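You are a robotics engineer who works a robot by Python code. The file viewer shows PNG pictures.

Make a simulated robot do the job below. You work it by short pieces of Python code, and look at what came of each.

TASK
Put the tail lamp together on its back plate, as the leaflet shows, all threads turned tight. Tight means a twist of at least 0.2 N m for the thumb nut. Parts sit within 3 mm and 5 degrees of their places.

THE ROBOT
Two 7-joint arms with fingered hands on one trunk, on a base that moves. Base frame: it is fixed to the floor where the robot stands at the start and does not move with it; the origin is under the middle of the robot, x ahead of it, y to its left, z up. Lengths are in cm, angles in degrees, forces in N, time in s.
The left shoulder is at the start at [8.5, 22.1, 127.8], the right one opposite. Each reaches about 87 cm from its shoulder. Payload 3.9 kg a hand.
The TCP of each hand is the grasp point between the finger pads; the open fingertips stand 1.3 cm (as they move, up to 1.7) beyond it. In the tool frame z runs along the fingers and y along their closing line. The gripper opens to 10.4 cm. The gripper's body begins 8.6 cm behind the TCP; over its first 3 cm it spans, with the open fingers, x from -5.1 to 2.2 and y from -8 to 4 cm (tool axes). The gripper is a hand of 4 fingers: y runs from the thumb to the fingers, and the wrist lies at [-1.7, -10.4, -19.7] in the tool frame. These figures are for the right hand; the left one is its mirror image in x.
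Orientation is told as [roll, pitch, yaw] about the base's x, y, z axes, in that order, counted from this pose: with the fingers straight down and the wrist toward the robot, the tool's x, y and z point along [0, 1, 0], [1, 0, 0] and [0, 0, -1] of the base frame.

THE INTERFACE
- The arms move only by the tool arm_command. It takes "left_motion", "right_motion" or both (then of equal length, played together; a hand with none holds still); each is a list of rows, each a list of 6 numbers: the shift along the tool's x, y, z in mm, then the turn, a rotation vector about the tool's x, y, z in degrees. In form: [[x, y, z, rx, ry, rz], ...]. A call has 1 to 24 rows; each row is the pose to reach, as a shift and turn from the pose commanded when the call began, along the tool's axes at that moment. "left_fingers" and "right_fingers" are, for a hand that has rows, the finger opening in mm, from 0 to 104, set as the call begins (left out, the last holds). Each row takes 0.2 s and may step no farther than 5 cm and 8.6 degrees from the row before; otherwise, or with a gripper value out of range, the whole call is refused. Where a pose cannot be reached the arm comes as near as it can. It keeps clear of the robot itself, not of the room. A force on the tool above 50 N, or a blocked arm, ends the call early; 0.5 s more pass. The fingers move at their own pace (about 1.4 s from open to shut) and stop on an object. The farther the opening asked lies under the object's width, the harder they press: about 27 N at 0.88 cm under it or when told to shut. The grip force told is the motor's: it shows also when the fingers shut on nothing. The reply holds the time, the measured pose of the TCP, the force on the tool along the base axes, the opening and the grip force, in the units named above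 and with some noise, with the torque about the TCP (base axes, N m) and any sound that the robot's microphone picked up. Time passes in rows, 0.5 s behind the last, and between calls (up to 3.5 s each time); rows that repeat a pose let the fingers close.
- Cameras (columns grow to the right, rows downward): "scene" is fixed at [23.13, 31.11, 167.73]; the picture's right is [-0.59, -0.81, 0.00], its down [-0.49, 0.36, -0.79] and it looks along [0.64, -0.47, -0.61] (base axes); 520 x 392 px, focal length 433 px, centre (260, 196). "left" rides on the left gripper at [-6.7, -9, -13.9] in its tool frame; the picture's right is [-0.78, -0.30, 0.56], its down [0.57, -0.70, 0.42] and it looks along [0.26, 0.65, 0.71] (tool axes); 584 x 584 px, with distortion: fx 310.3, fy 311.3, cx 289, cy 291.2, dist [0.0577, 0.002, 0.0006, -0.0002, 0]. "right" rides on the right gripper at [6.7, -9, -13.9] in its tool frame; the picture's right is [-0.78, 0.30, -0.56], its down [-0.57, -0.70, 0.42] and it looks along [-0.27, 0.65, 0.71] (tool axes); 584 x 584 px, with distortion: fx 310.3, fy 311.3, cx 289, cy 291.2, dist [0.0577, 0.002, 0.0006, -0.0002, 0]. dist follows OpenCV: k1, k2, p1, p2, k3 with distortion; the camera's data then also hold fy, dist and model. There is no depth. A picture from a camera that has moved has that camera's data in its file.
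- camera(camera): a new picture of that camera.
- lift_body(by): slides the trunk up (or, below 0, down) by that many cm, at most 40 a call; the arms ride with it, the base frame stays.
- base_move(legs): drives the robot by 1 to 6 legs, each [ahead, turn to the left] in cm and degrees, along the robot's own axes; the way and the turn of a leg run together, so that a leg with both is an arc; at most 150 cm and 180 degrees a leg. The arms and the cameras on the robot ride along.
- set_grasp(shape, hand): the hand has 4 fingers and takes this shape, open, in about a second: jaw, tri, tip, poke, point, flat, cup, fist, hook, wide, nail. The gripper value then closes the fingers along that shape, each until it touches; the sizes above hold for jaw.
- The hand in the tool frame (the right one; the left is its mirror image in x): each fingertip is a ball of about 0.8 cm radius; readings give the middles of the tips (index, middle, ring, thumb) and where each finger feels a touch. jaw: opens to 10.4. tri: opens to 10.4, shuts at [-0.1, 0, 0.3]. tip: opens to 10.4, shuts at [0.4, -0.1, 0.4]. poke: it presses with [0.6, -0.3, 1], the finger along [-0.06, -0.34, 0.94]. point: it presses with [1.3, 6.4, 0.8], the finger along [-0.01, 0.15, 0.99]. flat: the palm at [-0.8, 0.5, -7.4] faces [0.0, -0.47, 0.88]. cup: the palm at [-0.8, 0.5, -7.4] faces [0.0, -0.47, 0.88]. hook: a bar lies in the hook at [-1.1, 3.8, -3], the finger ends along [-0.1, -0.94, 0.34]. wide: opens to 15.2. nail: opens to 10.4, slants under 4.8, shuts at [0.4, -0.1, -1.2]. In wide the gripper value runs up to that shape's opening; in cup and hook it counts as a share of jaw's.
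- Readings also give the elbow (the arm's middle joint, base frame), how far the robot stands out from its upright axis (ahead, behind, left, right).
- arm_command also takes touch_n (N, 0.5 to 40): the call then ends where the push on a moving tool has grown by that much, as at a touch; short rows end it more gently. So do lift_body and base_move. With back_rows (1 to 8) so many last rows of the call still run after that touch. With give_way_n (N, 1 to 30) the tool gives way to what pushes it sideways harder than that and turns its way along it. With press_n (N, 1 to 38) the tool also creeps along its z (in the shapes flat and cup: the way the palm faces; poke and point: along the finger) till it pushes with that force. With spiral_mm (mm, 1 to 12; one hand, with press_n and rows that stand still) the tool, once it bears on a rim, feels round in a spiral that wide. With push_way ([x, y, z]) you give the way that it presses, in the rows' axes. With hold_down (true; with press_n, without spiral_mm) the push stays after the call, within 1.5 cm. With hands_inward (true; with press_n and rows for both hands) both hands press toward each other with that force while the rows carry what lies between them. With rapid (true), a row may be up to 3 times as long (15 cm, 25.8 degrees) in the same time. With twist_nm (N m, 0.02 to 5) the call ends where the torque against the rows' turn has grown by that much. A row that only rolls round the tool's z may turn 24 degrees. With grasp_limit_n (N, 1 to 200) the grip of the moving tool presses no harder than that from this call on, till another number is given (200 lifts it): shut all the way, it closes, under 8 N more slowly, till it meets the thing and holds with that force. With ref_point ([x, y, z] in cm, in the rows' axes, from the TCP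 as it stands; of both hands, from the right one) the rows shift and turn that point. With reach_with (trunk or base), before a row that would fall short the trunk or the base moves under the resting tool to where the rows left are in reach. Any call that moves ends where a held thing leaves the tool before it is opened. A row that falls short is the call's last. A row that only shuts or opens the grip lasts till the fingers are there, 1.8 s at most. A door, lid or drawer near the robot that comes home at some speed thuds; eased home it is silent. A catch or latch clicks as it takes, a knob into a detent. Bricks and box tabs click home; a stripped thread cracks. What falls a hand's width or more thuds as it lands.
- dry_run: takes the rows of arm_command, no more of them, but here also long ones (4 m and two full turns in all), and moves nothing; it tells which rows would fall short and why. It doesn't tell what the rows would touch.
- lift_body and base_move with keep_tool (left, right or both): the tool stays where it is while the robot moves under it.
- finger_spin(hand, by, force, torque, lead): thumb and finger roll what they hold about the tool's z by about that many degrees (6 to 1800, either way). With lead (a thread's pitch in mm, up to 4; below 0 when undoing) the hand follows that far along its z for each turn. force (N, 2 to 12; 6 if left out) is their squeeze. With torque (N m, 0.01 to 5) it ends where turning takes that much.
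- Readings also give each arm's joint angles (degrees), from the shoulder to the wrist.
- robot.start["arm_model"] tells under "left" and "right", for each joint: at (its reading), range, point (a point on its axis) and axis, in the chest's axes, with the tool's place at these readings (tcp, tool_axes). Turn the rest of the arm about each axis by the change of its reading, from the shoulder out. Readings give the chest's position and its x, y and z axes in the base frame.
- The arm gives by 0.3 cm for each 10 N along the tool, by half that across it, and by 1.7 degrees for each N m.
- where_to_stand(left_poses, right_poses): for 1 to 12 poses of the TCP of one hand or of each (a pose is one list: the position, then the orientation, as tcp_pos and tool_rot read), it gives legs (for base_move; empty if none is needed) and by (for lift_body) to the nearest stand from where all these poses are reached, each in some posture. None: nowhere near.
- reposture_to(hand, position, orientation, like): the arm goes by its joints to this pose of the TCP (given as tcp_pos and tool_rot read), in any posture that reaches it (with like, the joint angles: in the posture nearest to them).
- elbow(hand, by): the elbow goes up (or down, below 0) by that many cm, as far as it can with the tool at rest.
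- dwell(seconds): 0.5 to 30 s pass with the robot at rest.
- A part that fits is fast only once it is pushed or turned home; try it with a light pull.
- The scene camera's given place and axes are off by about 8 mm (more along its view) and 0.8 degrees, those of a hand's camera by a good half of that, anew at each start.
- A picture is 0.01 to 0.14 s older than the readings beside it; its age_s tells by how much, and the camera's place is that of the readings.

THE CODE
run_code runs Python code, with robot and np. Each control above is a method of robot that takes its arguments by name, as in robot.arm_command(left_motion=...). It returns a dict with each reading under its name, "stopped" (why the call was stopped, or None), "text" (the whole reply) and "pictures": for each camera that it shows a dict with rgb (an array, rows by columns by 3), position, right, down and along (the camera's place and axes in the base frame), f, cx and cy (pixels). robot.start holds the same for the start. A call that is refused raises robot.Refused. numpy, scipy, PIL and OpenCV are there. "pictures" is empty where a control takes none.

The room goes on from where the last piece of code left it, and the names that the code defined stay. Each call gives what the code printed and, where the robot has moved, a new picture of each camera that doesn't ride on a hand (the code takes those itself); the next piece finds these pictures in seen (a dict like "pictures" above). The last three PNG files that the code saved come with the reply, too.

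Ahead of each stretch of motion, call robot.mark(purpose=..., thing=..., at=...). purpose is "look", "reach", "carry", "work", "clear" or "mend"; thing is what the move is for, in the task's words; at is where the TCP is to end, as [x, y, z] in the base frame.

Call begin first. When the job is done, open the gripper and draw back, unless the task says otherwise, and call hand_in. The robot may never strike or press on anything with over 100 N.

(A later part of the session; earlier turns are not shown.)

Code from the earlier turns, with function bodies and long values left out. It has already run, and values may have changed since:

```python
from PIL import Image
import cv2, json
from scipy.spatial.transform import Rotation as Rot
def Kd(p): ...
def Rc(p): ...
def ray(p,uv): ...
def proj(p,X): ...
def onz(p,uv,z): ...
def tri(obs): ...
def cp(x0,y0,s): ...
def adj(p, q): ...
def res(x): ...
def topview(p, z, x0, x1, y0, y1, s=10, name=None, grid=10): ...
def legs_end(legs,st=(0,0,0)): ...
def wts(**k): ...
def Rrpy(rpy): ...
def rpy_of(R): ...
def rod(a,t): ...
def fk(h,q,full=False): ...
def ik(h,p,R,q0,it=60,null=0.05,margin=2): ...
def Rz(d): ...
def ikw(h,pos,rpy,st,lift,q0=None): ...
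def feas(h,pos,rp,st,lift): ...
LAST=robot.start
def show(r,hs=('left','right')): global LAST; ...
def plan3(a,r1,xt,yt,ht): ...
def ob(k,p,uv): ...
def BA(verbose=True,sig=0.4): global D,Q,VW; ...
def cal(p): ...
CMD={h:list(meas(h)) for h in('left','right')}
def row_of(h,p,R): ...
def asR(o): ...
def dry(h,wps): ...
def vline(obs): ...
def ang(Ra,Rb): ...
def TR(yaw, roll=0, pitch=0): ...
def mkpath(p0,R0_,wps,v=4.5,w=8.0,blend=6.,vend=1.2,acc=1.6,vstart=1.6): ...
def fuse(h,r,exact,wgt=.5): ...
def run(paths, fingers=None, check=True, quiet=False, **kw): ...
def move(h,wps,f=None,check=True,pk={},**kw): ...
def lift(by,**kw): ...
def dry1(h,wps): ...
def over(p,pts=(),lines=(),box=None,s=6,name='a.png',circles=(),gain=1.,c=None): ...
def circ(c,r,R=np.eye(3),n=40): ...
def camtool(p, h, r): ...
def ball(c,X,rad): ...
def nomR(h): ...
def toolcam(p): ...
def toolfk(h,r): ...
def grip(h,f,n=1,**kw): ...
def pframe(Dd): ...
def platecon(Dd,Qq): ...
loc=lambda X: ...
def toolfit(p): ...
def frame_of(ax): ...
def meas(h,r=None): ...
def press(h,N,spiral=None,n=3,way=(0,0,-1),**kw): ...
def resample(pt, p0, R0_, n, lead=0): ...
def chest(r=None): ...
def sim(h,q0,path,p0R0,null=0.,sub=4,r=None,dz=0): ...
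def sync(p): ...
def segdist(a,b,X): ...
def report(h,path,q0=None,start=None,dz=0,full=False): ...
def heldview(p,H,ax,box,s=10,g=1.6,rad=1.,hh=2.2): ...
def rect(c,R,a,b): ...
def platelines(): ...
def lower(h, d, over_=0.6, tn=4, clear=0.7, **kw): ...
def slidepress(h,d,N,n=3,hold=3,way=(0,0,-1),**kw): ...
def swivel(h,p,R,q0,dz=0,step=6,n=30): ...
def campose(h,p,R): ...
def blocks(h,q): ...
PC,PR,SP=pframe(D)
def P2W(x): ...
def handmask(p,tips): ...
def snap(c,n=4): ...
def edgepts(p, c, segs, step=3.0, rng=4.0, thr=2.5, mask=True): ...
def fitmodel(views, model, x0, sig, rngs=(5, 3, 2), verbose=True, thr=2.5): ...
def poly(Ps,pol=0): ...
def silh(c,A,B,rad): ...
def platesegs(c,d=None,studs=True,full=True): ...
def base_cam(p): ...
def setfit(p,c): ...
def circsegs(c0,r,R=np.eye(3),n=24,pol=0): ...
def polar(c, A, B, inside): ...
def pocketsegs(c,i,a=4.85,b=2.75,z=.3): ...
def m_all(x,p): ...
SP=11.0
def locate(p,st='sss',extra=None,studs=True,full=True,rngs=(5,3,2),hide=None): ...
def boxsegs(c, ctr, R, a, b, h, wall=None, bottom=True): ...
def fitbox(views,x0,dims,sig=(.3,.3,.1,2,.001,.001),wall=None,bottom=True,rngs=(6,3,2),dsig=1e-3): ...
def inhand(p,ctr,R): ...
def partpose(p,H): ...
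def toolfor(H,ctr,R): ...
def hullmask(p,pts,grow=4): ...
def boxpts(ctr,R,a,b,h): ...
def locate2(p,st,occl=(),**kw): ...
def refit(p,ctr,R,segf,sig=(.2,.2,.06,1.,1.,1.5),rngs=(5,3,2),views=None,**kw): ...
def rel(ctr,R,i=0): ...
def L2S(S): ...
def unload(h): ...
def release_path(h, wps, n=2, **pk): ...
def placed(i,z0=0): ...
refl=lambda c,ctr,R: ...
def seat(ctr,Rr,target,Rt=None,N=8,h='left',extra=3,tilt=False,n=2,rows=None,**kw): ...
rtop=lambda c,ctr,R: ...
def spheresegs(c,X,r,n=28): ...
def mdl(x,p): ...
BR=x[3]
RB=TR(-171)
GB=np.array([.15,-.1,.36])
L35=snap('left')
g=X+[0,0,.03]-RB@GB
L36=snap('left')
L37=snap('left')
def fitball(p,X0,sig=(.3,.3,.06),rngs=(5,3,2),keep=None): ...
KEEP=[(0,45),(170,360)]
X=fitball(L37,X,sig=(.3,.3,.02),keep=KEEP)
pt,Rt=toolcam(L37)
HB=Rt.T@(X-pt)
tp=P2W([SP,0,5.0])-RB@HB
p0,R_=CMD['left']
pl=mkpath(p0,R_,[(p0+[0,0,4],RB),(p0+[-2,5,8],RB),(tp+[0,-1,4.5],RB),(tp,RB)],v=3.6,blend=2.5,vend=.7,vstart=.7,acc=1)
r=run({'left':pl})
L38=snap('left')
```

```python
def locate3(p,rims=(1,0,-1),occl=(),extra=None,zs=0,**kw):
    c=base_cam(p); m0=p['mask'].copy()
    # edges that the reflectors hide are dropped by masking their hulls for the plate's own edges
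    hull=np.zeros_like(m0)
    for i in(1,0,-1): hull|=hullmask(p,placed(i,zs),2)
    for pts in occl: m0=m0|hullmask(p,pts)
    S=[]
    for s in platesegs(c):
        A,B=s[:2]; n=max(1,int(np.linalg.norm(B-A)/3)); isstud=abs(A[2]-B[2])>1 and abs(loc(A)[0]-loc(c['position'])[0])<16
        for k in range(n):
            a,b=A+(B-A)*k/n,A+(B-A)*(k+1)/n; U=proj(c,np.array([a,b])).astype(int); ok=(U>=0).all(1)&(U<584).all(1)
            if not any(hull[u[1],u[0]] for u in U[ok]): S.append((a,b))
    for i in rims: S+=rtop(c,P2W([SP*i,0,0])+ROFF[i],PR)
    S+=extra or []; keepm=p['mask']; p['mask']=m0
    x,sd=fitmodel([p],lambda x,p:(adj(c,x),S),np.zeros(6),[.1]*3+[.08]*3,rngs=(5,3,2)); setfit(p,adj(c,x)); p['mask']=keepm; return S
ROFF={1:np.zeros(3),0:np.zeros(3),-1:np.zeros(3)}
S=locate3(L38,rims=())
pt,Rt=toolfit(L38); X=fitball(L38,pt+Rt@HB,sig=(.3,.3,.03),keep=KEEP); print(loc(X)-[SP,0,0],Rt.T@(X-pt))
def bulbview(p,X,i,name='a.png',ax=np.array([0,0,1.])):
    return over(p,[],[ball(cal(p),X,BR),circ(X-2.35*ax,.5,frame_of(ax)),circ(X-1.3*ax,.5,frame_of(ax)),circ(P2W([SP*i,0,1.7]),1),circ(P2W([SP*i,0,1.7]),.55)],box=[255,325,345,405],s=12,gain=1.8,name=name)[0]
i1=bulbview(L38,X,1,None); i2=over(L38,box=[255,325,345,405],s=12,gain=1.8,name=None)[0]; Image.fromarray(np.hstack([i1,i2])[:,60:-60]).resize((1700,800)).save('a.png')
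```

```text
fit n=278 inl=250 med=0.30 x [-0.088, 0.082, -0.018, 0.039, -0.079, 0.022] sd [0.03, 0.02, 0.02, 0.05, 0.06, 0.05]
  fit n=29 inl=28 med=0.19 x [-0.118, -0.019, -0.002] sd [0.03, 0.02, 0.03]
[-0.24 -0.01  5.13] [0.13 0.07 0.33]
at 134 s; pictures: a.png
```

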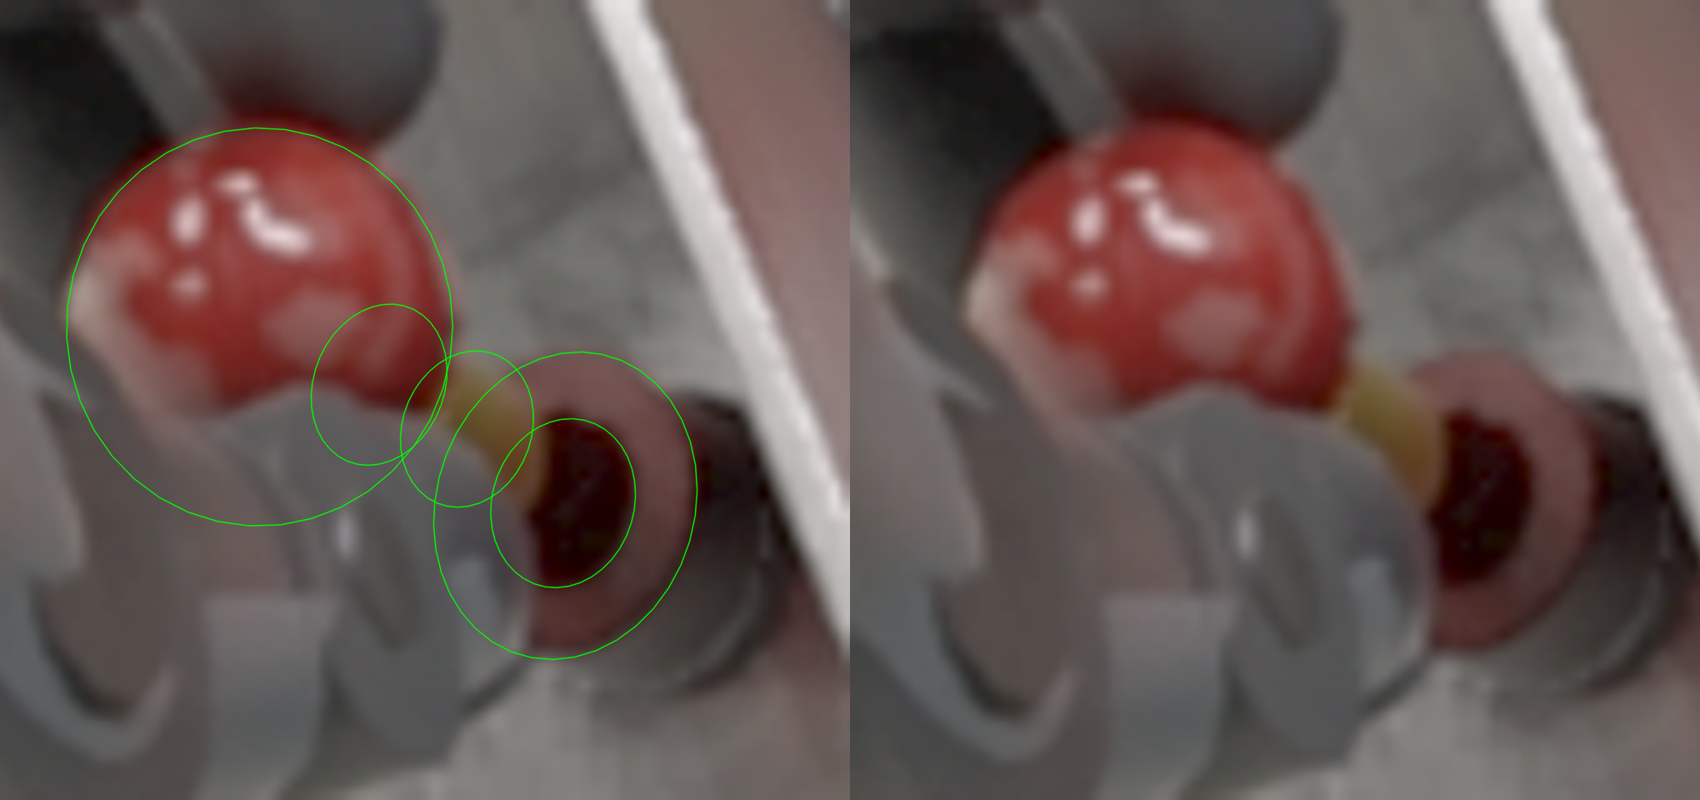

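```python
robot.mark(purpose='work',thing='red bulb',at=[88.2,-6.2,93.5])
CMD['left'][0]=meas('left')[0]
bot=X+PR@[.15,0,-2.45]
Rt_=Rot.from_rotvec(PR[:,1]*np.radians(-3)).as_matrix()@PR
r=seat(bot,Rt_,P2W([SP,0,.7]),N=6,tilt=True,n=2,rows=9)
L39=snap('left'); S=locate3(L39,rims=()); pt,Rt=toolfit(L39); X=fitball(L39,pt+Rt@HB,sig=(.3,.3,.03),keep=KEEP); print(loc(X)-[SP,0,0],Rt.T@(X-pt))
bulbview(L39,X,1);
```

```text
t 136.5 stopped: None base [88.52, 25.73, -93.1] chest [88.41, 25.85, 137.14]
  left [88.17, -5.98, 93.23] [0.1, -3.2, -171.1] F [1.8, 0.3, 5.3] T [-0.06, 0.03, 0.01] gap 1.64 gf 7.8 q [52.5, 60.4, -106.9, 126.9, 10.2, -22.8, 40.5] elb [130.14, -2.86, 129.09]
  + left_mean force [0.59, -0.19, 1.4]
  + left_touch [[-0.55, 0.95, 0.31], [0.74, 0.94, 0.34], None, [0.06, -1.16, 0.15]]
  + right_mean force [0.09, 0.04, 0.04]
  + left joints allow a turn about the tool's z of [140.0, -150.0]
  + heard snap
  moved (plate axes) [ 0.17 -0.17 -2.2 ] wanted [ 0.09  0.01 -1.98]
  fit n=296 inl=272 med=0.35 x [0.016, -0.007, -0.044, 0.141, -0.039, -0.024] sd [0.03, 0.02, 0.01, 0.04, 0.06, 0.04]
  fit n=28 inl=21 med=0.21 x [-0.132, -0.144, -0.001] sd [0.03, 0.03, 0.03]
[-0.16 -0.13  2.92] [0.25 0.1  0.34]
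at 137 s; pictures: scene, a.png
```

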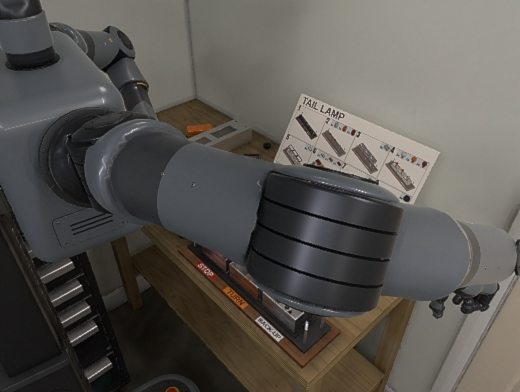

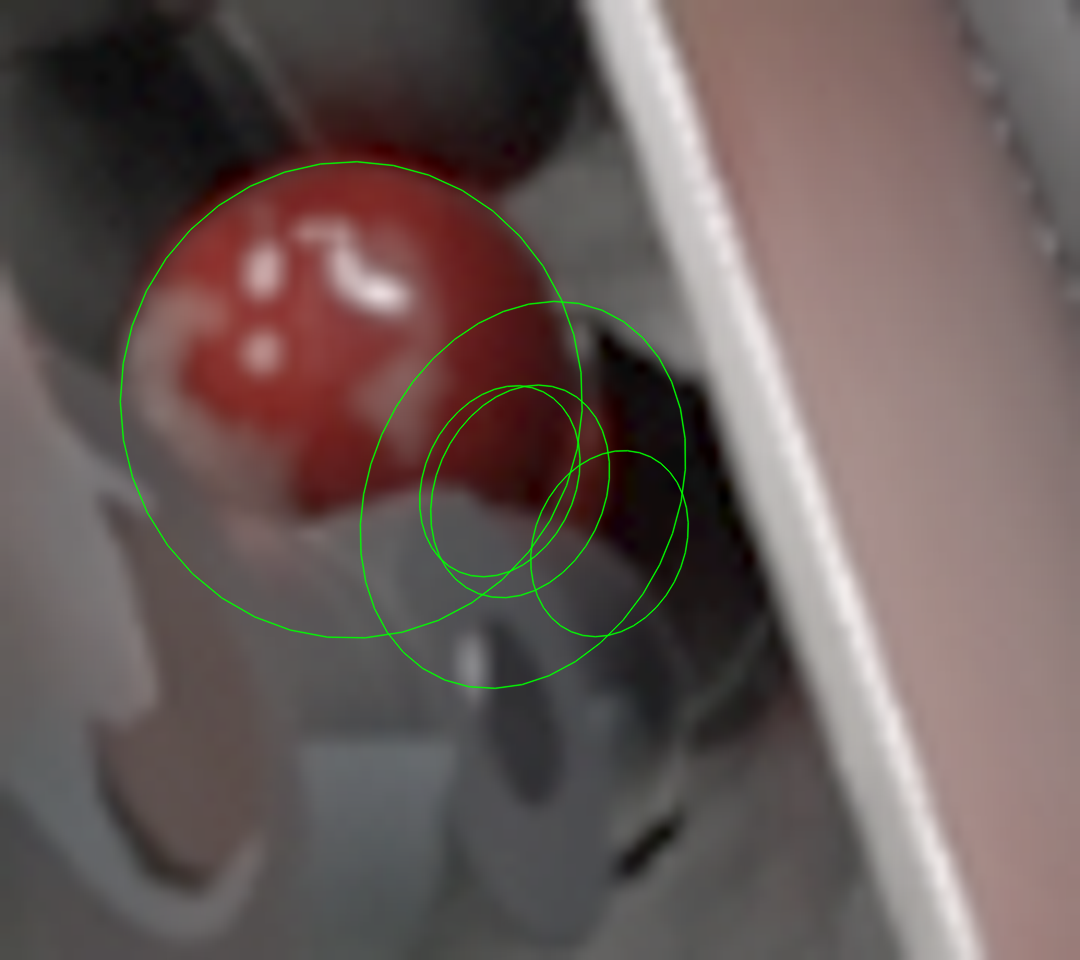

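```python
def gobulb(k,name):
    g=D[k]+[0,0,.08]-RB@np.array([.13,.0,.34])
    pl=release_path('left',[(5.5,),(np.array([g[0]-3,g[1]+5,100]),RB),(g+[0,0,4],RB),(g,RB)],blend=3,v=4.2,vend=.5,vstart=1.)
    report('left',pl)
    robot.mark(purpose='reach',thing=name,at=list(map(float,g)))
    r=run({'left':pl},{'left':31})
    p=snap('left'); pt,Rt=toolcam(p); X=fitball(p,D[k],sig=(.3,.3,.03),keep=KEEP); print('ball in tool',Rt.T@(X-pt)); 
    over(p,[],[ball(cal(p),X,BR)],box=[230,290,360,420],s=5,gain=1.3); return p,X
unload('left')
L40,X=gobulb('bo','orange bulb')
```

```text
left rows 14 link-axis dist {'chest': 35.4, 'studs': 16.1, 'bench': 17.1, 'leaf': 19.0} min elbow z 129.3 ikerr 5.0 margins [ 65  73   1   8 120  90 131] end q [  84   57 -141   92   32   23   36] elb [126.  -8. 140.]
t 139.9 stopped: None base [88.52, 25.73, -93.2] chest [88.43, 25.82, 137.05]
  left [106.36, -25.62, 91.02] [0.0, -0.2, -171.0] F [-0.5, 0.2, -0.5] T [-0.05, -0.01, 0.0] gap 3.09 gf 0.0 q [77.9, 61.6, -132.0, 89.4, 13.1, 23.8, 50.2] elb [127.83, -6.73, 137.68]
  + left joints allow a turn about the tool's z of [280.0, -190.0]
  err [-0.08  0.05  0.17] [ 0.04  0.09 -0.11]
  fit n=29 inl=26 med=0.39 x [0.016, 0.076, 0.004] sd [0.03, 0.02, 0.03]
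ball in tool [ 0.12 -0.1   0.58]
at 140 s; pictures: scene, a.png
```

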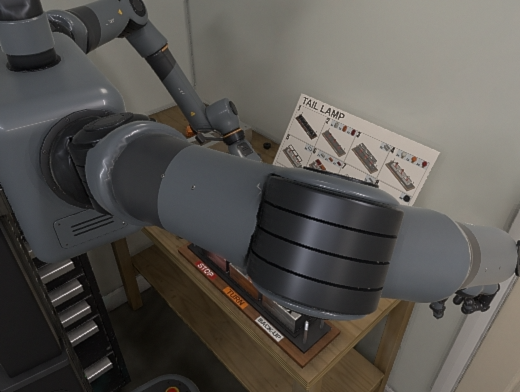

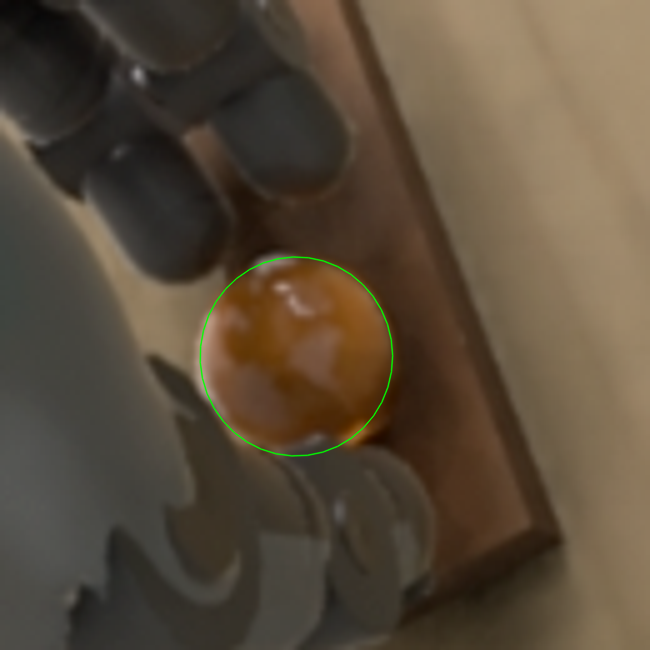

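```python
def takebulb(p,X,i,name):
    global HB
    pt,Rt=toolcam(p); e=Rt.T@(X-pt)-[.13,.02,.33]
    row=[float(v) for v in 10*e]+[0,0,0]
    r=robot.arm_command(left_motion=[row]*4,left_fingers=0,grasp_limit_n=8); show(r,['left']); CMD['left'][0]=meas('left')[0]
    p=snap('left'); X2=fitball(p,X,sig=(.3,.3,.02),keep=KEEP); pt,Rt=toolcam(p); HB=Rt.T@(X2-pt); print('held',HB,'shift',X2-X)
    tp=P2W([SP*i,0,5.0])-RB@HB; p0,R_=CMD['left']
    pl=mkpath(p0,R_,[(p0+[0,0,4],RB),(p0+[-4,4,8.5],RB),(tp+[.5,-1,4.5],RB),(tp,RB)],v=4,blend=2.5,vend=.7,vstart=.7,acc=1); report('left',pl)
    robot.mark(purpose='carry',thing=name,at=list(map(float,tp-[0,0,2])))
    r=run({'left':pl})
    p=snap('left'); locate3(p,rims=()); pt,Rt=toolfit(p); X=fitball(p,pt+Rt@HB,sig=(.3,.3,.03),keep=KEEP); print(loc(X)-[SP*i,0,0],Rt.T@(X-pt))
    bulbview(p,X,i); return p,X
L41,X=takebulb(L40,X,0,'orange bulb')
```

```text
t 141.2 stopped: None base [88.52, 25.73, -93.2] chest [88.45, 25.83, 137.05]
  left [106.61, -25.6, 90.9] [0.0, -0.2, -171.0] F [1.1, 0.7, 1.1] T [0.03, -0.03, 0.0] gap 1.7 gf 3.8 q [77.4, 61.7, -131.8, 89.2, 13.2, 23.8, 49.8] elb [128.19, -6.37, 137.55]
  + left_mean force [0.03, 0.37, 0.19]
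  + left_touch [[-0.3, 1.05, 0.3], [0.9, 1.06, 0.24], None, [0.25, -1.11, 0.46]]
  + right_mean force [-0.23, -0.13, 0.1]
  + left joints allow a turn about the tool's z of [280.0, -190.0]
  fit n=27 inl=24 med=0.32 x [0.161, -0.063, 0.001] sd [0.02, 0.02, 0.02]
held [ 0.27 -0.02  0.31] shift [ 0.16 -0.06  0.  ]
left rows 15 link-axis dist {'chest': 44.6, 'studs': 20.0, 'bench': 17.7, 'leaf': 19.4} min elbow z 134.9 ikerr 0.0 margins [ 75  57   8  20 151  89  97] end q [  81   34 -120  116    8  -25   74] elb [116. -13. 135.]
t 144.7 stopped: None base [88.52, 25.73, -93.2] chest [88.41, 25.84, 137.0]
  left [77.06, -7.1, 95.3] [0.0, -0.2, -171.0] F [-0.3, -0.6, -0.1] T [0.02, -0.01, -0.02] gap 1.64 gf 7.7 q [81.1, 34.7, -120.7, 116.7, 7.9, -25.0, 75.4] elb [115.92, -12.81, 134.89]
  + left_touch [[-0.39, 0.97, 0.32], [1.06, 1.16, 0.29], None, [0.19, -0.98, 0.32]]
  + left joints allow a turn about the tool's z of [120.0, -130.0]
  err [-0.07  0.16 -0.1 ] [-0.02  0.13 -0.11]
  fit n=213 inl=213 med=0.11 x [-0.092, -0.027, 0.037, -0.05, -0.033, -0.062] sd [0.03, 0.03, 0.02, 0.06, 0.07, 0.05]
  fit n=27 inl=25 med=0.22 x [-0.118, -0.112, -0.001] sd [0.03, 0.03, 0.03]
[-0.24 -0.01  4.94] [0.36 0.11 0.31]
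at 145 s; pictures: scene, a.png
```

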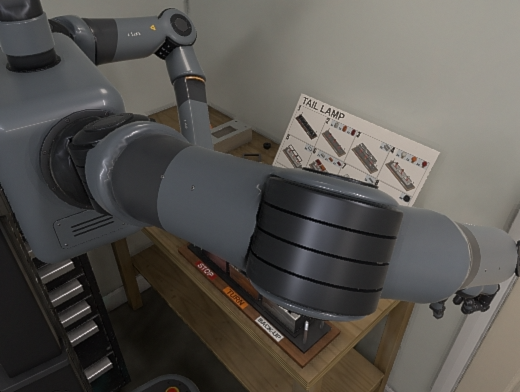

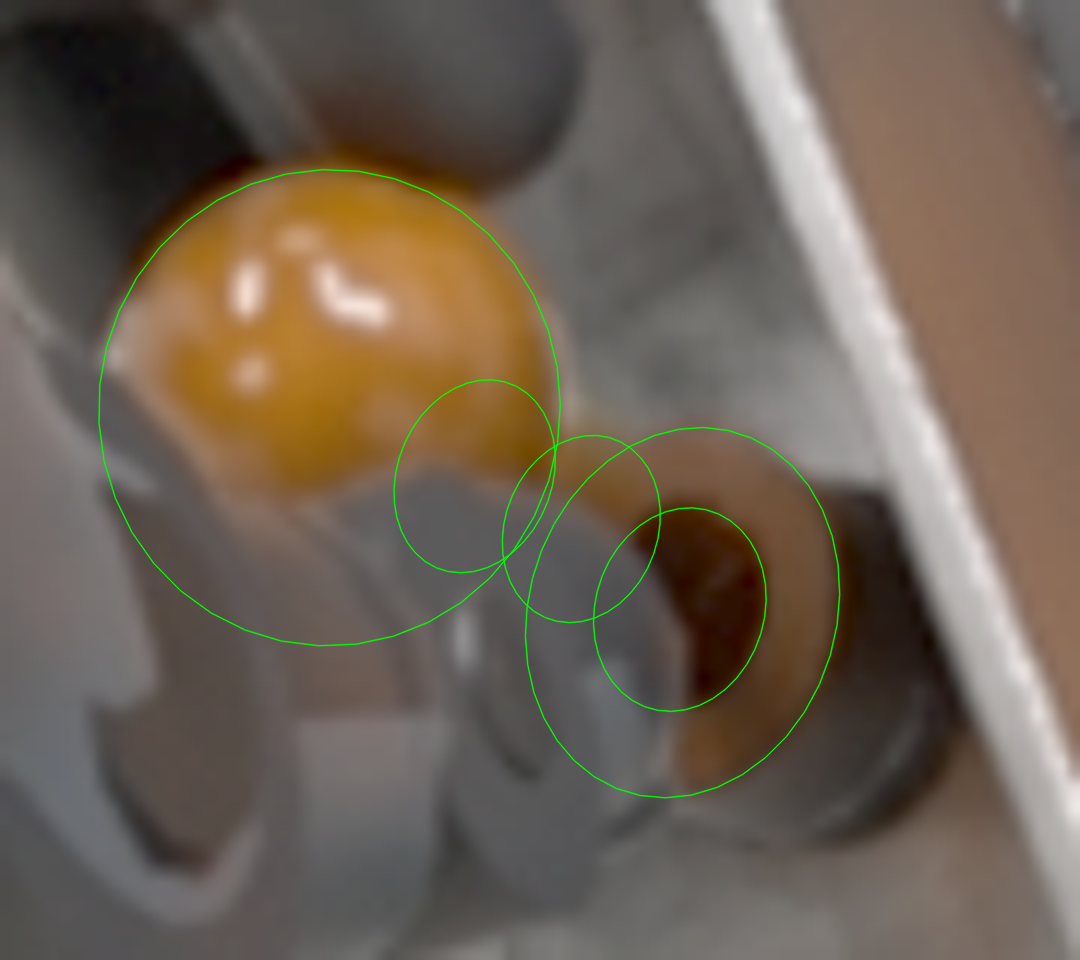

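```python
q=snap('left',16); q['fit']=L41['fit']
a=q['rgb'].astype(float); ratio=a[...,1]/(a[...,0]+1); v=np.clip((ratio-.45)/.4,0,1)
q2=dict(q); q2['rgb']=(cv2.applyColorMap((v*255).astype(np.uint8),cv2.COLORMAP_TURBO)[...,::-1]).copy()
Lb=[ball(cal(q),X,BR),circ(X-[0,0,2.45],.5),circ(P2W([0,0,1.7]),.55)]
i1=over(q,[],[],box=[280,345,325,390],s=18,gain=2.2,name=None)[0]; i2=over(q2,[],Lb,box=[280,345,325,390],s=18,name=None)[0]; Image.fromarray(np.hstack([i1,i2])).save('a.png')
```

```text
at 145 s; pictures: a.png
```

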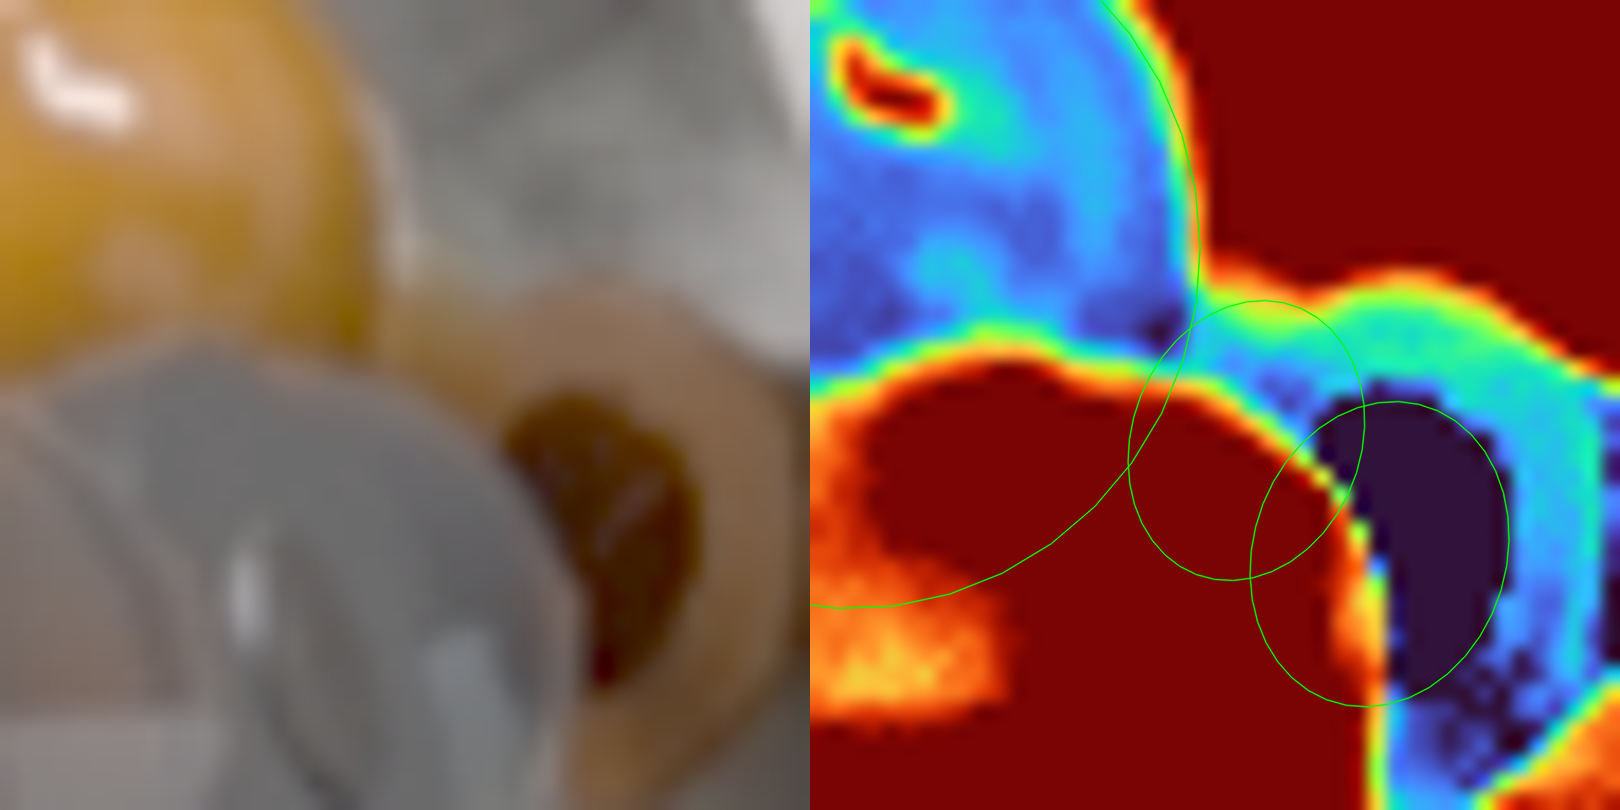

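```python
robot.mark(purpose='work',thing='orange bulb',at=[77.3,-7.2,93.4])
CMD['left'][0]=meas('left')[0]
bot=X+PR@[-.12,-.04,-2.35]
Rt_=Rot.from_rotvec(PR[:,1]*np.radians(3)).as_matrix()@PR
r=seat(bot,Rt_,P2W([0,0,.7]),N=6,tilt=True,n=2,rows=9)
L42=snap('left'); S=locate3(L42,rims=()); pt,Rt=toolfit(L42); X=fitball(L42,pt+Rt@HB,sig=(.3,.3,.03),keep=KEEP); print(loc(X),Rt.T@(X-pt))
```

```text
t 147.0 stopped: None base [88.52, 25.73, -93.2] chest [88.5, 25.86, 136.87]
  left [77.24, -7.12, 93.24] [0.4, 3.2, -171.1] F [0.2, -0.6, 6.7] T [-0.03, 0.0, 0.01] gap 1.76 gf 7.7 q [82.0, 31.0, -122.6, 114.1, 11.4, -25.7, 74.7] elb [113.88, -12.7, 134.45]
  + left_mean force [0.2, -0.19, 1.12]
  + left_touch [[-0.4, 0.95, 0.22], [0.99, 1.07, 0.19], None, [0.25, -1.01, 0.35]]
  + right_mean force [-0.18, -0.06, 0.04]
  + left joints allow a turn about the tool's z of [110.0, -130.0]
  + heard snap
  moved (plate axes) [ 0.22  0.01 -1.97] wanted [ 0.36  0.05 -1.89]
  fit n=246 inl=242 med=0.14 x [-0.08, -0.023, -0.025, -0.05, -0.004, -0.059] sd [0.03, 0.03, 0.02, 0.06, 0.07, 0.05]
  fit n=28 inl=18 med=0.52 x [-0.132, -0.093, 0.006] sd [0.03, 0.03, 0.03]
[0.03 0.05 3.01] [0.34 0.12 0.3 ]
at 147 s; pictures: scene
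```

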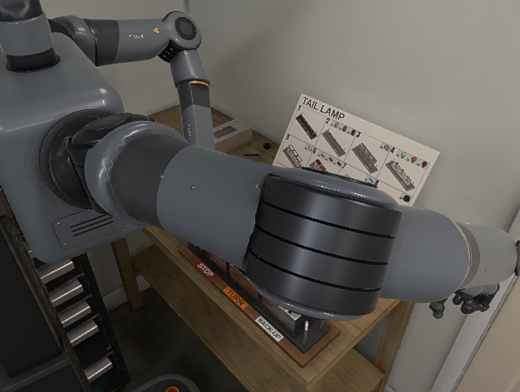

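```python
unload('left'); CMD['left'][0][2]+=.1
L43,X=gobulb('bw','white bulb')
```

```text
left rows 15 link-axis dist {'chest': 44.4, 'studs': 19.0, 'bench': 17.1, 'leaf': 16.4} min elbow z 134.7 ikerr 0.0 margins [ 74  54   9  20 148  89  96] end q [  79   55 -131   89   15   19   52] elb [126.  -8. 137.]
t 150.4 stopped: None base [88.52, 25.73, -93.2] chest [88.5, 25.69, 137.23]
  left [101.56, -26.06, 90.9] [-0.1, 0.1, -170.7] F [0.1, 0.2, 1.4] T [-0.05, 0.0, 0.0] gap 3.21 gf 0.1 q [77.6, 56.5, -129.4, 89.0, 12.1, 19.4, 55.0] elb [126.16, -8.32, 137.07]
  + left joints allow a turn about the tool's z of [290.0, -190.0]
  err [ 0.14  0.11 -0.01] [ 0.18 -0.23  0.38]
  fit n=29 inl=27 med=0.22 x [0.009, 0.068, 0.003] sd [0.03, 0.02, 0.03]
ball in tool [0.15 0.14 0.41]
at 150 s; pictures: scene, a.png
```

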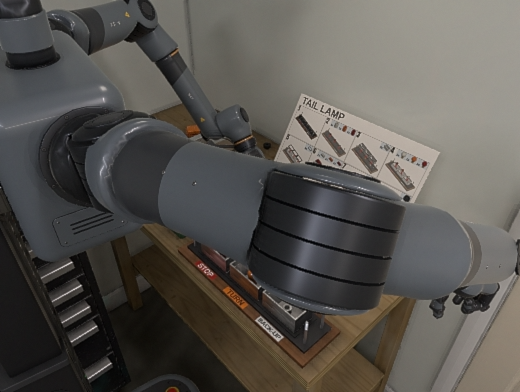

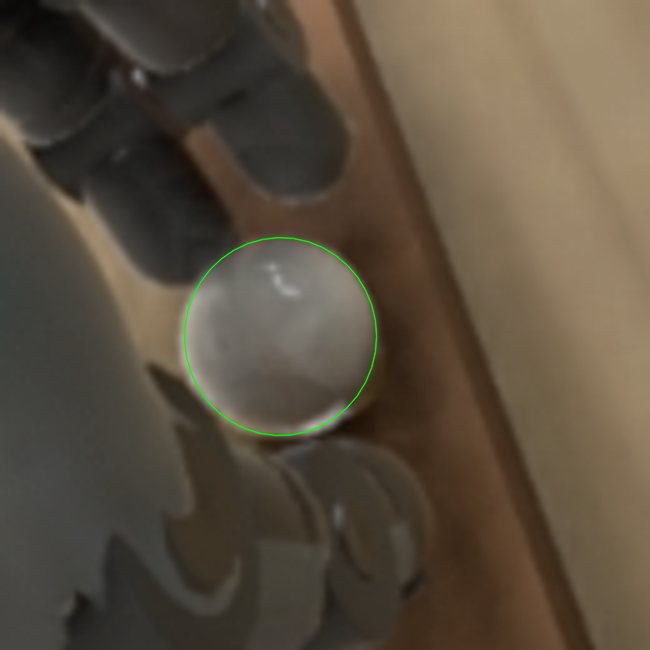

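```python
L44,X=takebulb(L43,X,-1,'white bulb')
```

```text
t 151.6 stopped: None base [88.52, 25.73, -93.2] chest [88.48, 25.72, 137.23]
  left [101.56, -26.18, 90.74] [0.0, 0.2, -170.7] F [0.0, -0.2, -0.5] T [-0.03, 0.01, 0.01] gap 1.81 gf 0.1 q [77.4, 56.2, -129.3, 88.8, 12.1, 19.2, 55.0] elb [125.97, -8.17, 136.71]
  + left_mean force [-0.14, -0.14, 0.15]
  + right_mean force [-0.04, -0.23, -0.18]
  + left joints allow a turn about the tool's z of [290.0, -190.0]
  fit n=27 inl=24 med=0.21 x [0.277, -0.165, 0.0] sd [0.02, 0.02, 0.02]
held [ 0.31 -0.26  0.27] shift [ 0.28 -0.17  0.  ]
left rows 17 link-axis dist {'chest': 44.7, 'studs': 23.9, 'bench': 17.7, 'leaf': 16.7} min elbow z 135.8 ikerr 0.0 margins [ 74  36  12  29 139  93  91] end q [  88   13 -118   99   20  -21   80] elb [104. -13. 136.]
t 155.5 stopped: None base [88.52, 25.73, -93.2] chest [88.45, 25.74, 137.23]
  left [65.98, -8.56, 95.28] [0.1, 0.2, -171.1] F [0.1, 0.5, -0.8] T [0.01, 0.04, 0.0] gap 0.0 gf 8.1 q [87.3, 13.8, -118.0, 99.1, 22.6, -22.6, 76.7] elb [104.44, -12.87, 135.23]
  + left joints allow a turn about the tool's z of [60.0, -110.0]
  err [-0.05 -0.11 -0.15] [-0.12 -0.27 -0.05]
  fit n=205 inl=202 med=0.08 x [-0.057, -0.064, -0.044, -0.012, -0.01, -0.025] sd [0.03, 0.03, 0.02, 0.07, 0.07, 0.05]
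  fit n=17 inl=14 med=0.39 x [0.137, 0.034, 0.001] sd [0.03, 0.03, 0.03]
[ 0.05 -0.1   4.95] [ 0.3  -0.4   0.27]
at 156 s; pictures: scene, a.png
```

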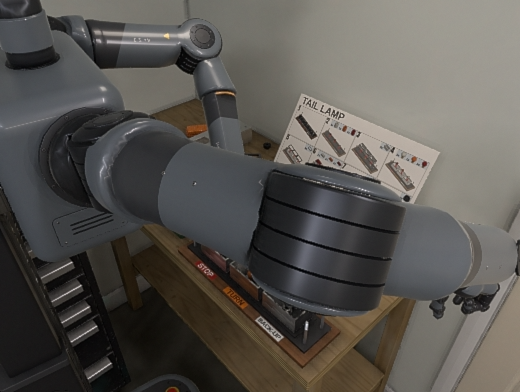

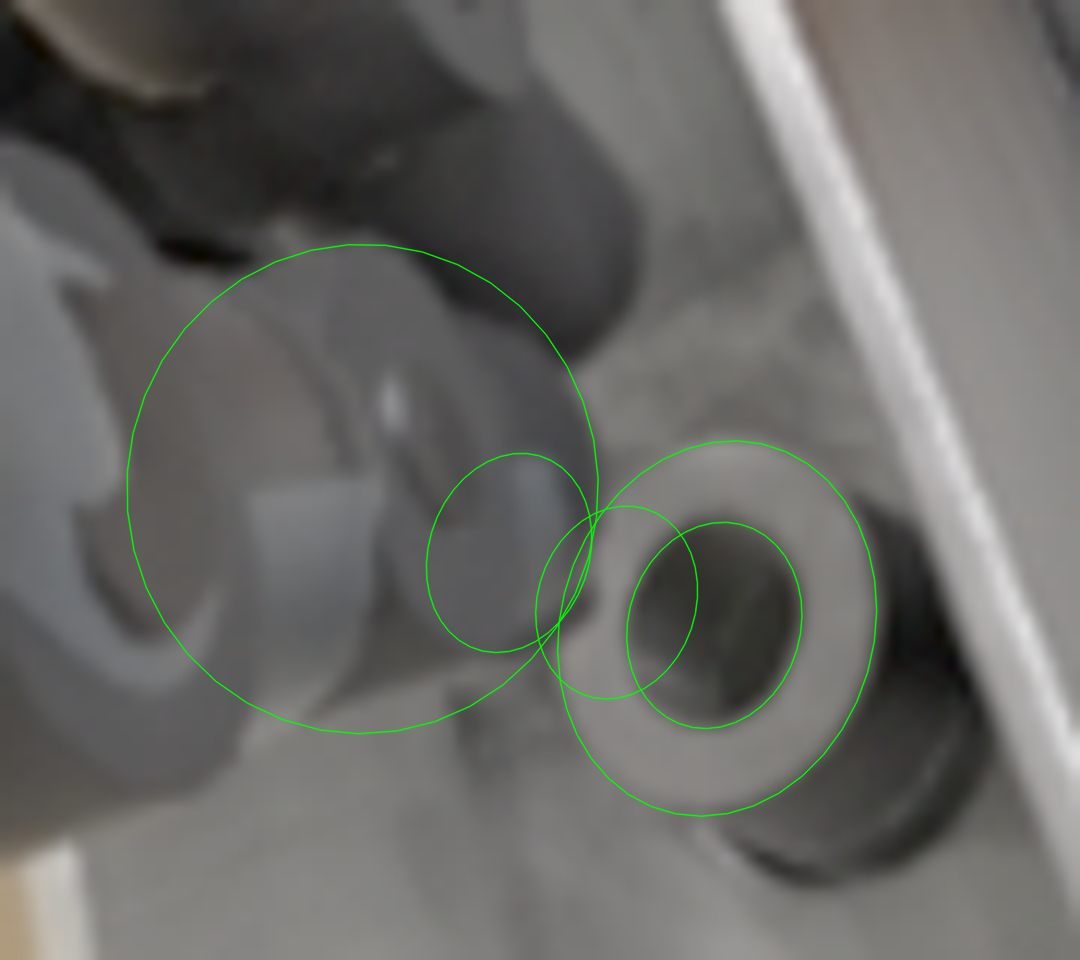

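```python
S6=snap('scene'); R45=snap('right')
print(proj(cal(R45),D['bw']),proj(cal(L44),D['bw']),proj(cal(S6),D['bw']))
Image.fromarray(np.hstack([L44['rgb'],R45['rgb']])).resize((1600,800),Image.BICUBIC).save('a.png')
```

```text
[-80974.16 -20122.96] [-1545.27 12625.45] [256.81 197.23]
at 158 s; pictures: a.png
```

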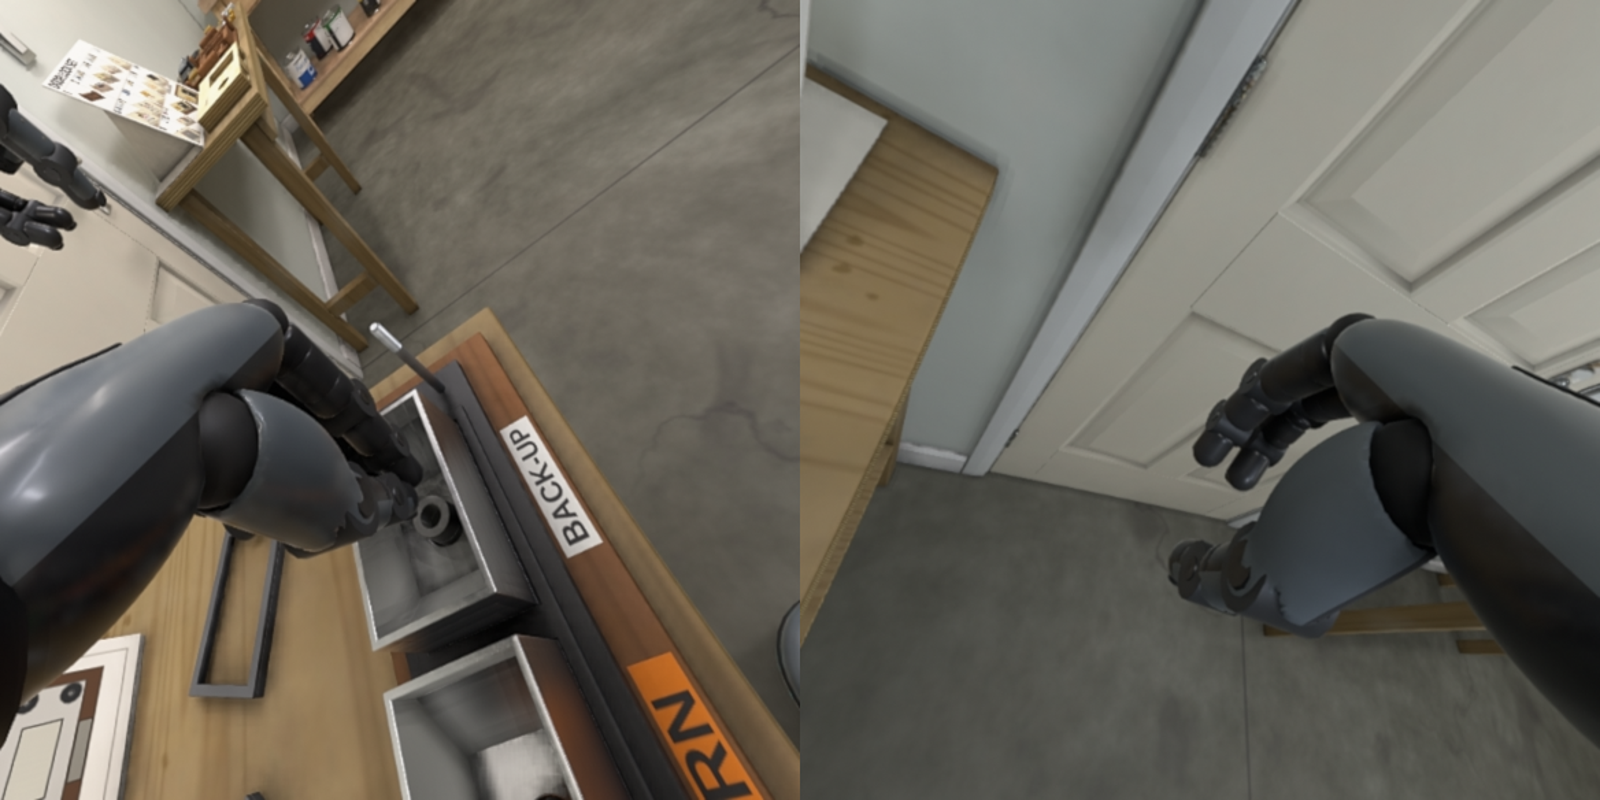

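```python
CMD['left'][0]=meas('left')[0]; p0,R_=CMD['left']
g=D['bw']-RB@np.array([.13,.0,.34])
pl=mkpath(p0,R_,[(p0+[0,0,4],RB),(np.array([g[0]-6,g[1]+4,100]),RB),(g+[0,0,5],RB)],blend=3,v=4.5); report('left',pl)
robot.mark(purpose='mend',thing='white bulb',at=list(map(float,g)))
r=run({'left':pl},{'left':33})
L46=snap('left')
over(L46,[],[ball(cal(L46),D['bw'],BR)],box=[100,100,584,584],s=2.4,gain=1.3);
```

```text
left rows 13 link-axis dist {'chest': 45.4, 'studs': 24.1, 'bench': 22.1, 'leaf': 18.7} min elbow z 136.6 ikerr 0.0 margins [ 74  37  11  29 138  92  94] end q [  87   59 -135   96   13   19   56] elb [126.  -8. 142.]
t 162.8 stopped: None base [88.52, 25.73, -93.2] chest [88.39, 25.76, 137.02]
  left [101.68, -26.2, 95.88] [0.1, 0.1, -171.1] F [0.3, 0.0, 0.3] T [0.01, -0.02, -0.01] gap 3.13 gf 0.1 q [87.6, 60.5, -134.8, 96.2, 11.3, 20.1, 58.5] elb [126.88, -7.87, 141.6]
  + left joints allow a turn about the tool's z of [360.0, -180.0]
  err [0.32 0.11 0.12] [-0.02 -0.15 -0.09]
at 163 s; pictures: scene, a.png
```

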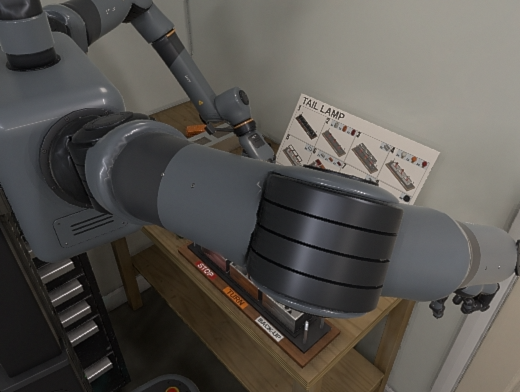

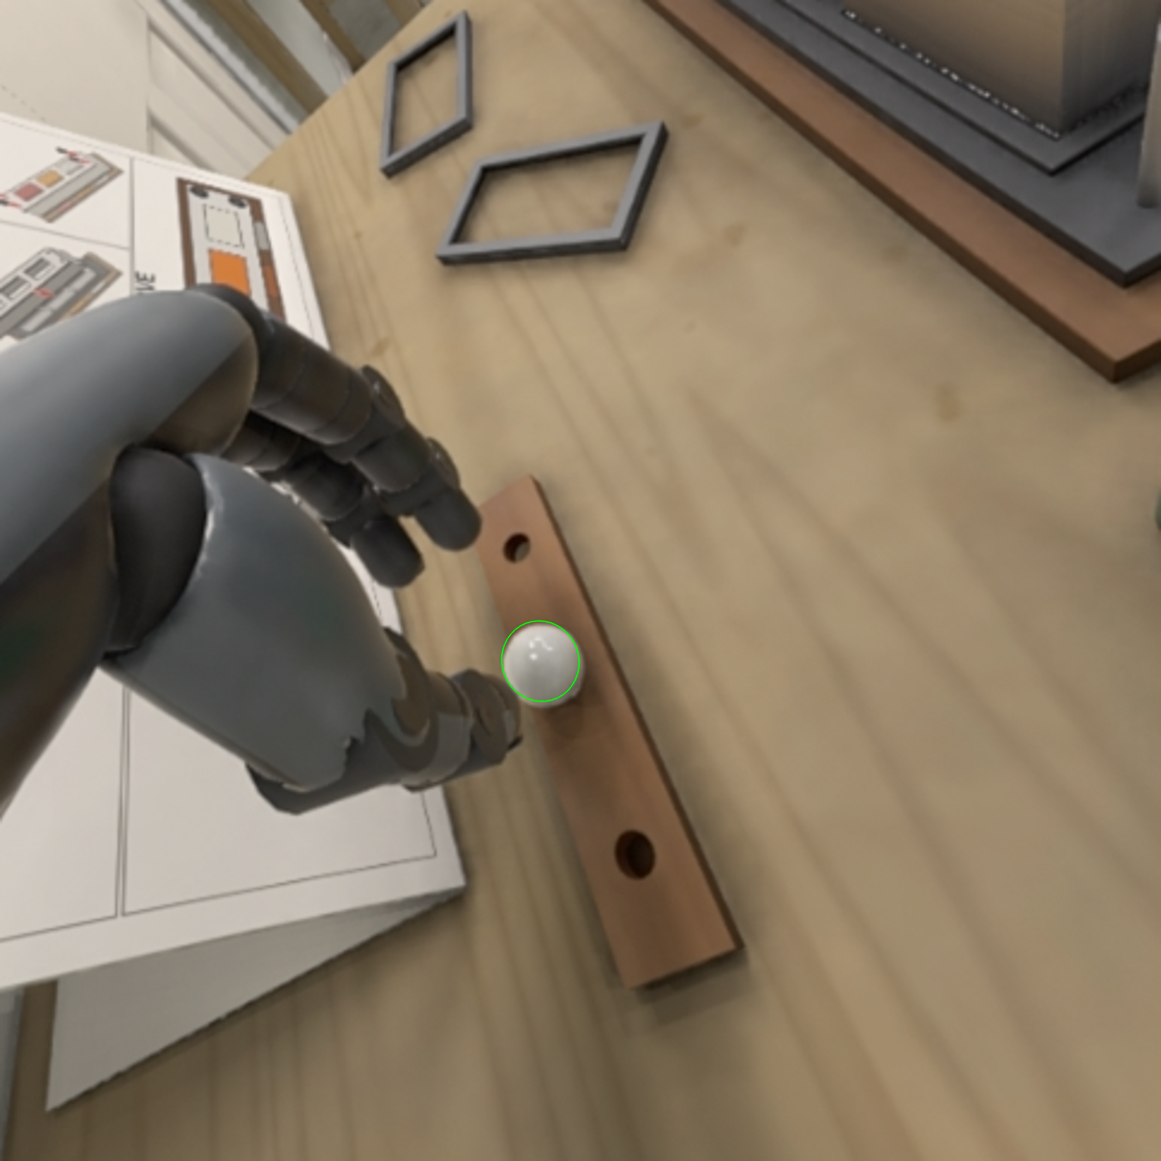

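```python
X=fitball(L46,D['bw'],keep=KEEP); print(X)
CMD['left'][0]=meas('left')[0]
g=X-RB@np.array([.15,-.08,.33])
r=move('left',[(g,RB)],pk=dict(v=1.3,vend=.4,vstart=.8,acc=.5))
p=snap('left'); X=fitball(p,X,sig=(.3,.3,.02),keep=KEEP); pt,Rt=toolcam(p); print('ball in tool',Rt.T@(X-pt))
r=grip('left',0,grasp_limit_n=8)
def touching(h='left',idx=(0,1,3)): t=LAST.get(h+'_touch'); return t is not None and all(t[i] is not None for i in idx)
print(touching())
p=snap('left'); X2=fitball(p,X,sig=(.3,.3,.02),keep=KEEP); pt,Rt=toolcam(p); HB=Rt.T@(X2-pt); print('held',HB,'shift',X2-X)
```

```text
fit n=31 inl=28 med=0.18 x [0.192, 0.099, 0.009] sd [0.03, 0.03, 0.06]
[101.68 -26.23  90.55]
rows 6
t 164.2 stopped: None base [88.52, 25.73, -93.2] chest [88.37, 25.78, 137.02]
  left [101.36, -26.25, 90.88] [0.1, 0.1, -171.1] F [0.1, 0.1, 0.5] T [-0.02, 0.0, 0.01] gap 3.13 gf 0.0 q [78.4, 56.1, -130.1, 89.4, 13.0, 19.2, 54.3] elb [125.82, -8.57, 137.06]
  + left joints allow a turn about the tool's z of [290.0, -190.0]
  err [-0.17  0.03 -0.02] [-0.04 -0.22  0.01]
  fit n=28 inl=28 med=0.16 x [-0.028, 0.101, 0.0] sd [0.02, 0.02, 0.02]
ball in tool [ 0.1  -0.23  0.31]
t 165.7 stopped: None base [88.52, 25.73, -93.2] chest [88.35, 25.78, 137.02]
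  left [101.34, -26.24, 90.91] [0.2, 0.1, -171.1] F [-1.0, 1.1, 0.0] T [0.01, -0.01, 0.0] gap 1.5 gf 7.7 q [78.4, 56.1, -130.0, 89.4, 13.0, 19.2, 54.3] elb [125.82, -8.57, 137.06]
  + left_mean force [-0.21, 0.15, 0.1]
  + left_touch [[-0.42, 0.89, 0.42], [0.92, 1.11, 0.45], None, [0.17, -0.93, 0.3]]
  + right_mean force [0.06, 0.05, 0.05]
  + left joints allow a turn about the tool's z of [290.0, -190.0]
  tips [[-0.82, 1.44, 0.47], [1.14, 1.64, 0.41], [2.94, -0.68, -5.93], [-0.1, -1.62, 0.31]]
True
  fit n=26 inl=21 med=0.33 x [-0.279, -0.16, 0.003] sd [0.03, 0.02, 0.02]
held [0.23 0.05 0.34] shift [-0.28 -0.16  0.  ]
at 166 s; pictures: scene
```

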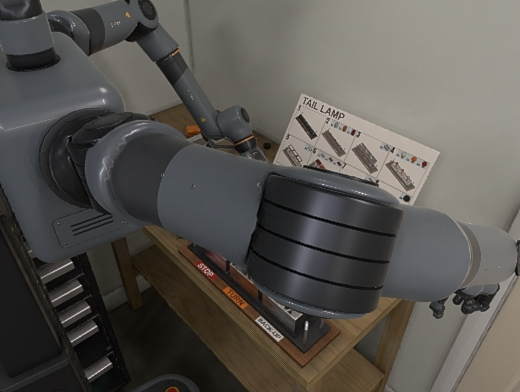

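```python
i=-1; CMD['left'][0]=meas('left')[0]
tp=P2W([SP*i,0,5.1])-RB@HB; p0,R_=CMD['left']
pl=mkpath(p0,R_,[(p0+[0,0,4],RB),(p0+[-4,4,8.5],RB),(tp+[.5,-1,4.5],RB),(tp,RB)],v=4.3,blend=2.5,vend=.7,vstart=.7,acc=1); report('left',pl)
robot.mark(purpose='carry',thing='white bulb',at=list(map(float,tp-[0,0,2])))
r=run({'left':pl})
L47=p=snap('left',8); locate3(p,rims=()); pt,Rt=toolfit(p); X=fitball(p,pt+Rt@HB,sig=(.3,.3,.03),keep=KEEP); print(loc(X)-[SP*i,0,0],Rt.T@(X-pt))
bulbview(p,X,i);
```

```text
left rows 16 link-axis dist {'chest': 44.6, 'studs': 24.1, 'bench': 17.8, 'leaf': 16.8} min elbow z 135.8 ikerr 0.0 margins [ 74  37  11  28 139  92  92] end q [  88   14 -118  100   20  -22   79] elb [105. -13. 136.]
t 169.3 stopped: None base [88.52, 25.73, -93.2] chest [88.33, 25.83, 137.18]
  left [66.27, -8.67, 95.56] [-0.2, -0.2, -171.0] F [-0.3, 0.6, 0.1] T [0.0, 0.03, 0.02] gap 1.46 gf 8.1 q [87.1, 15.2, -117.2, 100.6, 22.9, -22.9, 75.7] elb [105.08, -12.82, 135.13]
  + left_touch [[-0.43, 0.84, 0.45], [0.95, 1.14, 0.42], None, [0.17, -0.98, 0.28]]
  + left joints allow a turn about the tool's z of [70.0, -110.0]
  err [-0.04 -0.01  0.12] [0.08 0.23 0.06]
  fit n=204 inl=202 med=0.09 x [-0.175, -0.041, 0.047, 0.004, -0.015, 0.023] sd [0.03, 0.03, 0.02, 0.07, 0.07, 0.05]
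  fit n=27 inl=26 med=0.25 x [0.015, -0.06, 0.001] sd [0.03, 0.02, 0.03]
[-0.14 -0.2   5.3 ] [0.29 0.05 0.33]
at 169 s; pictures: scene, a.png
```

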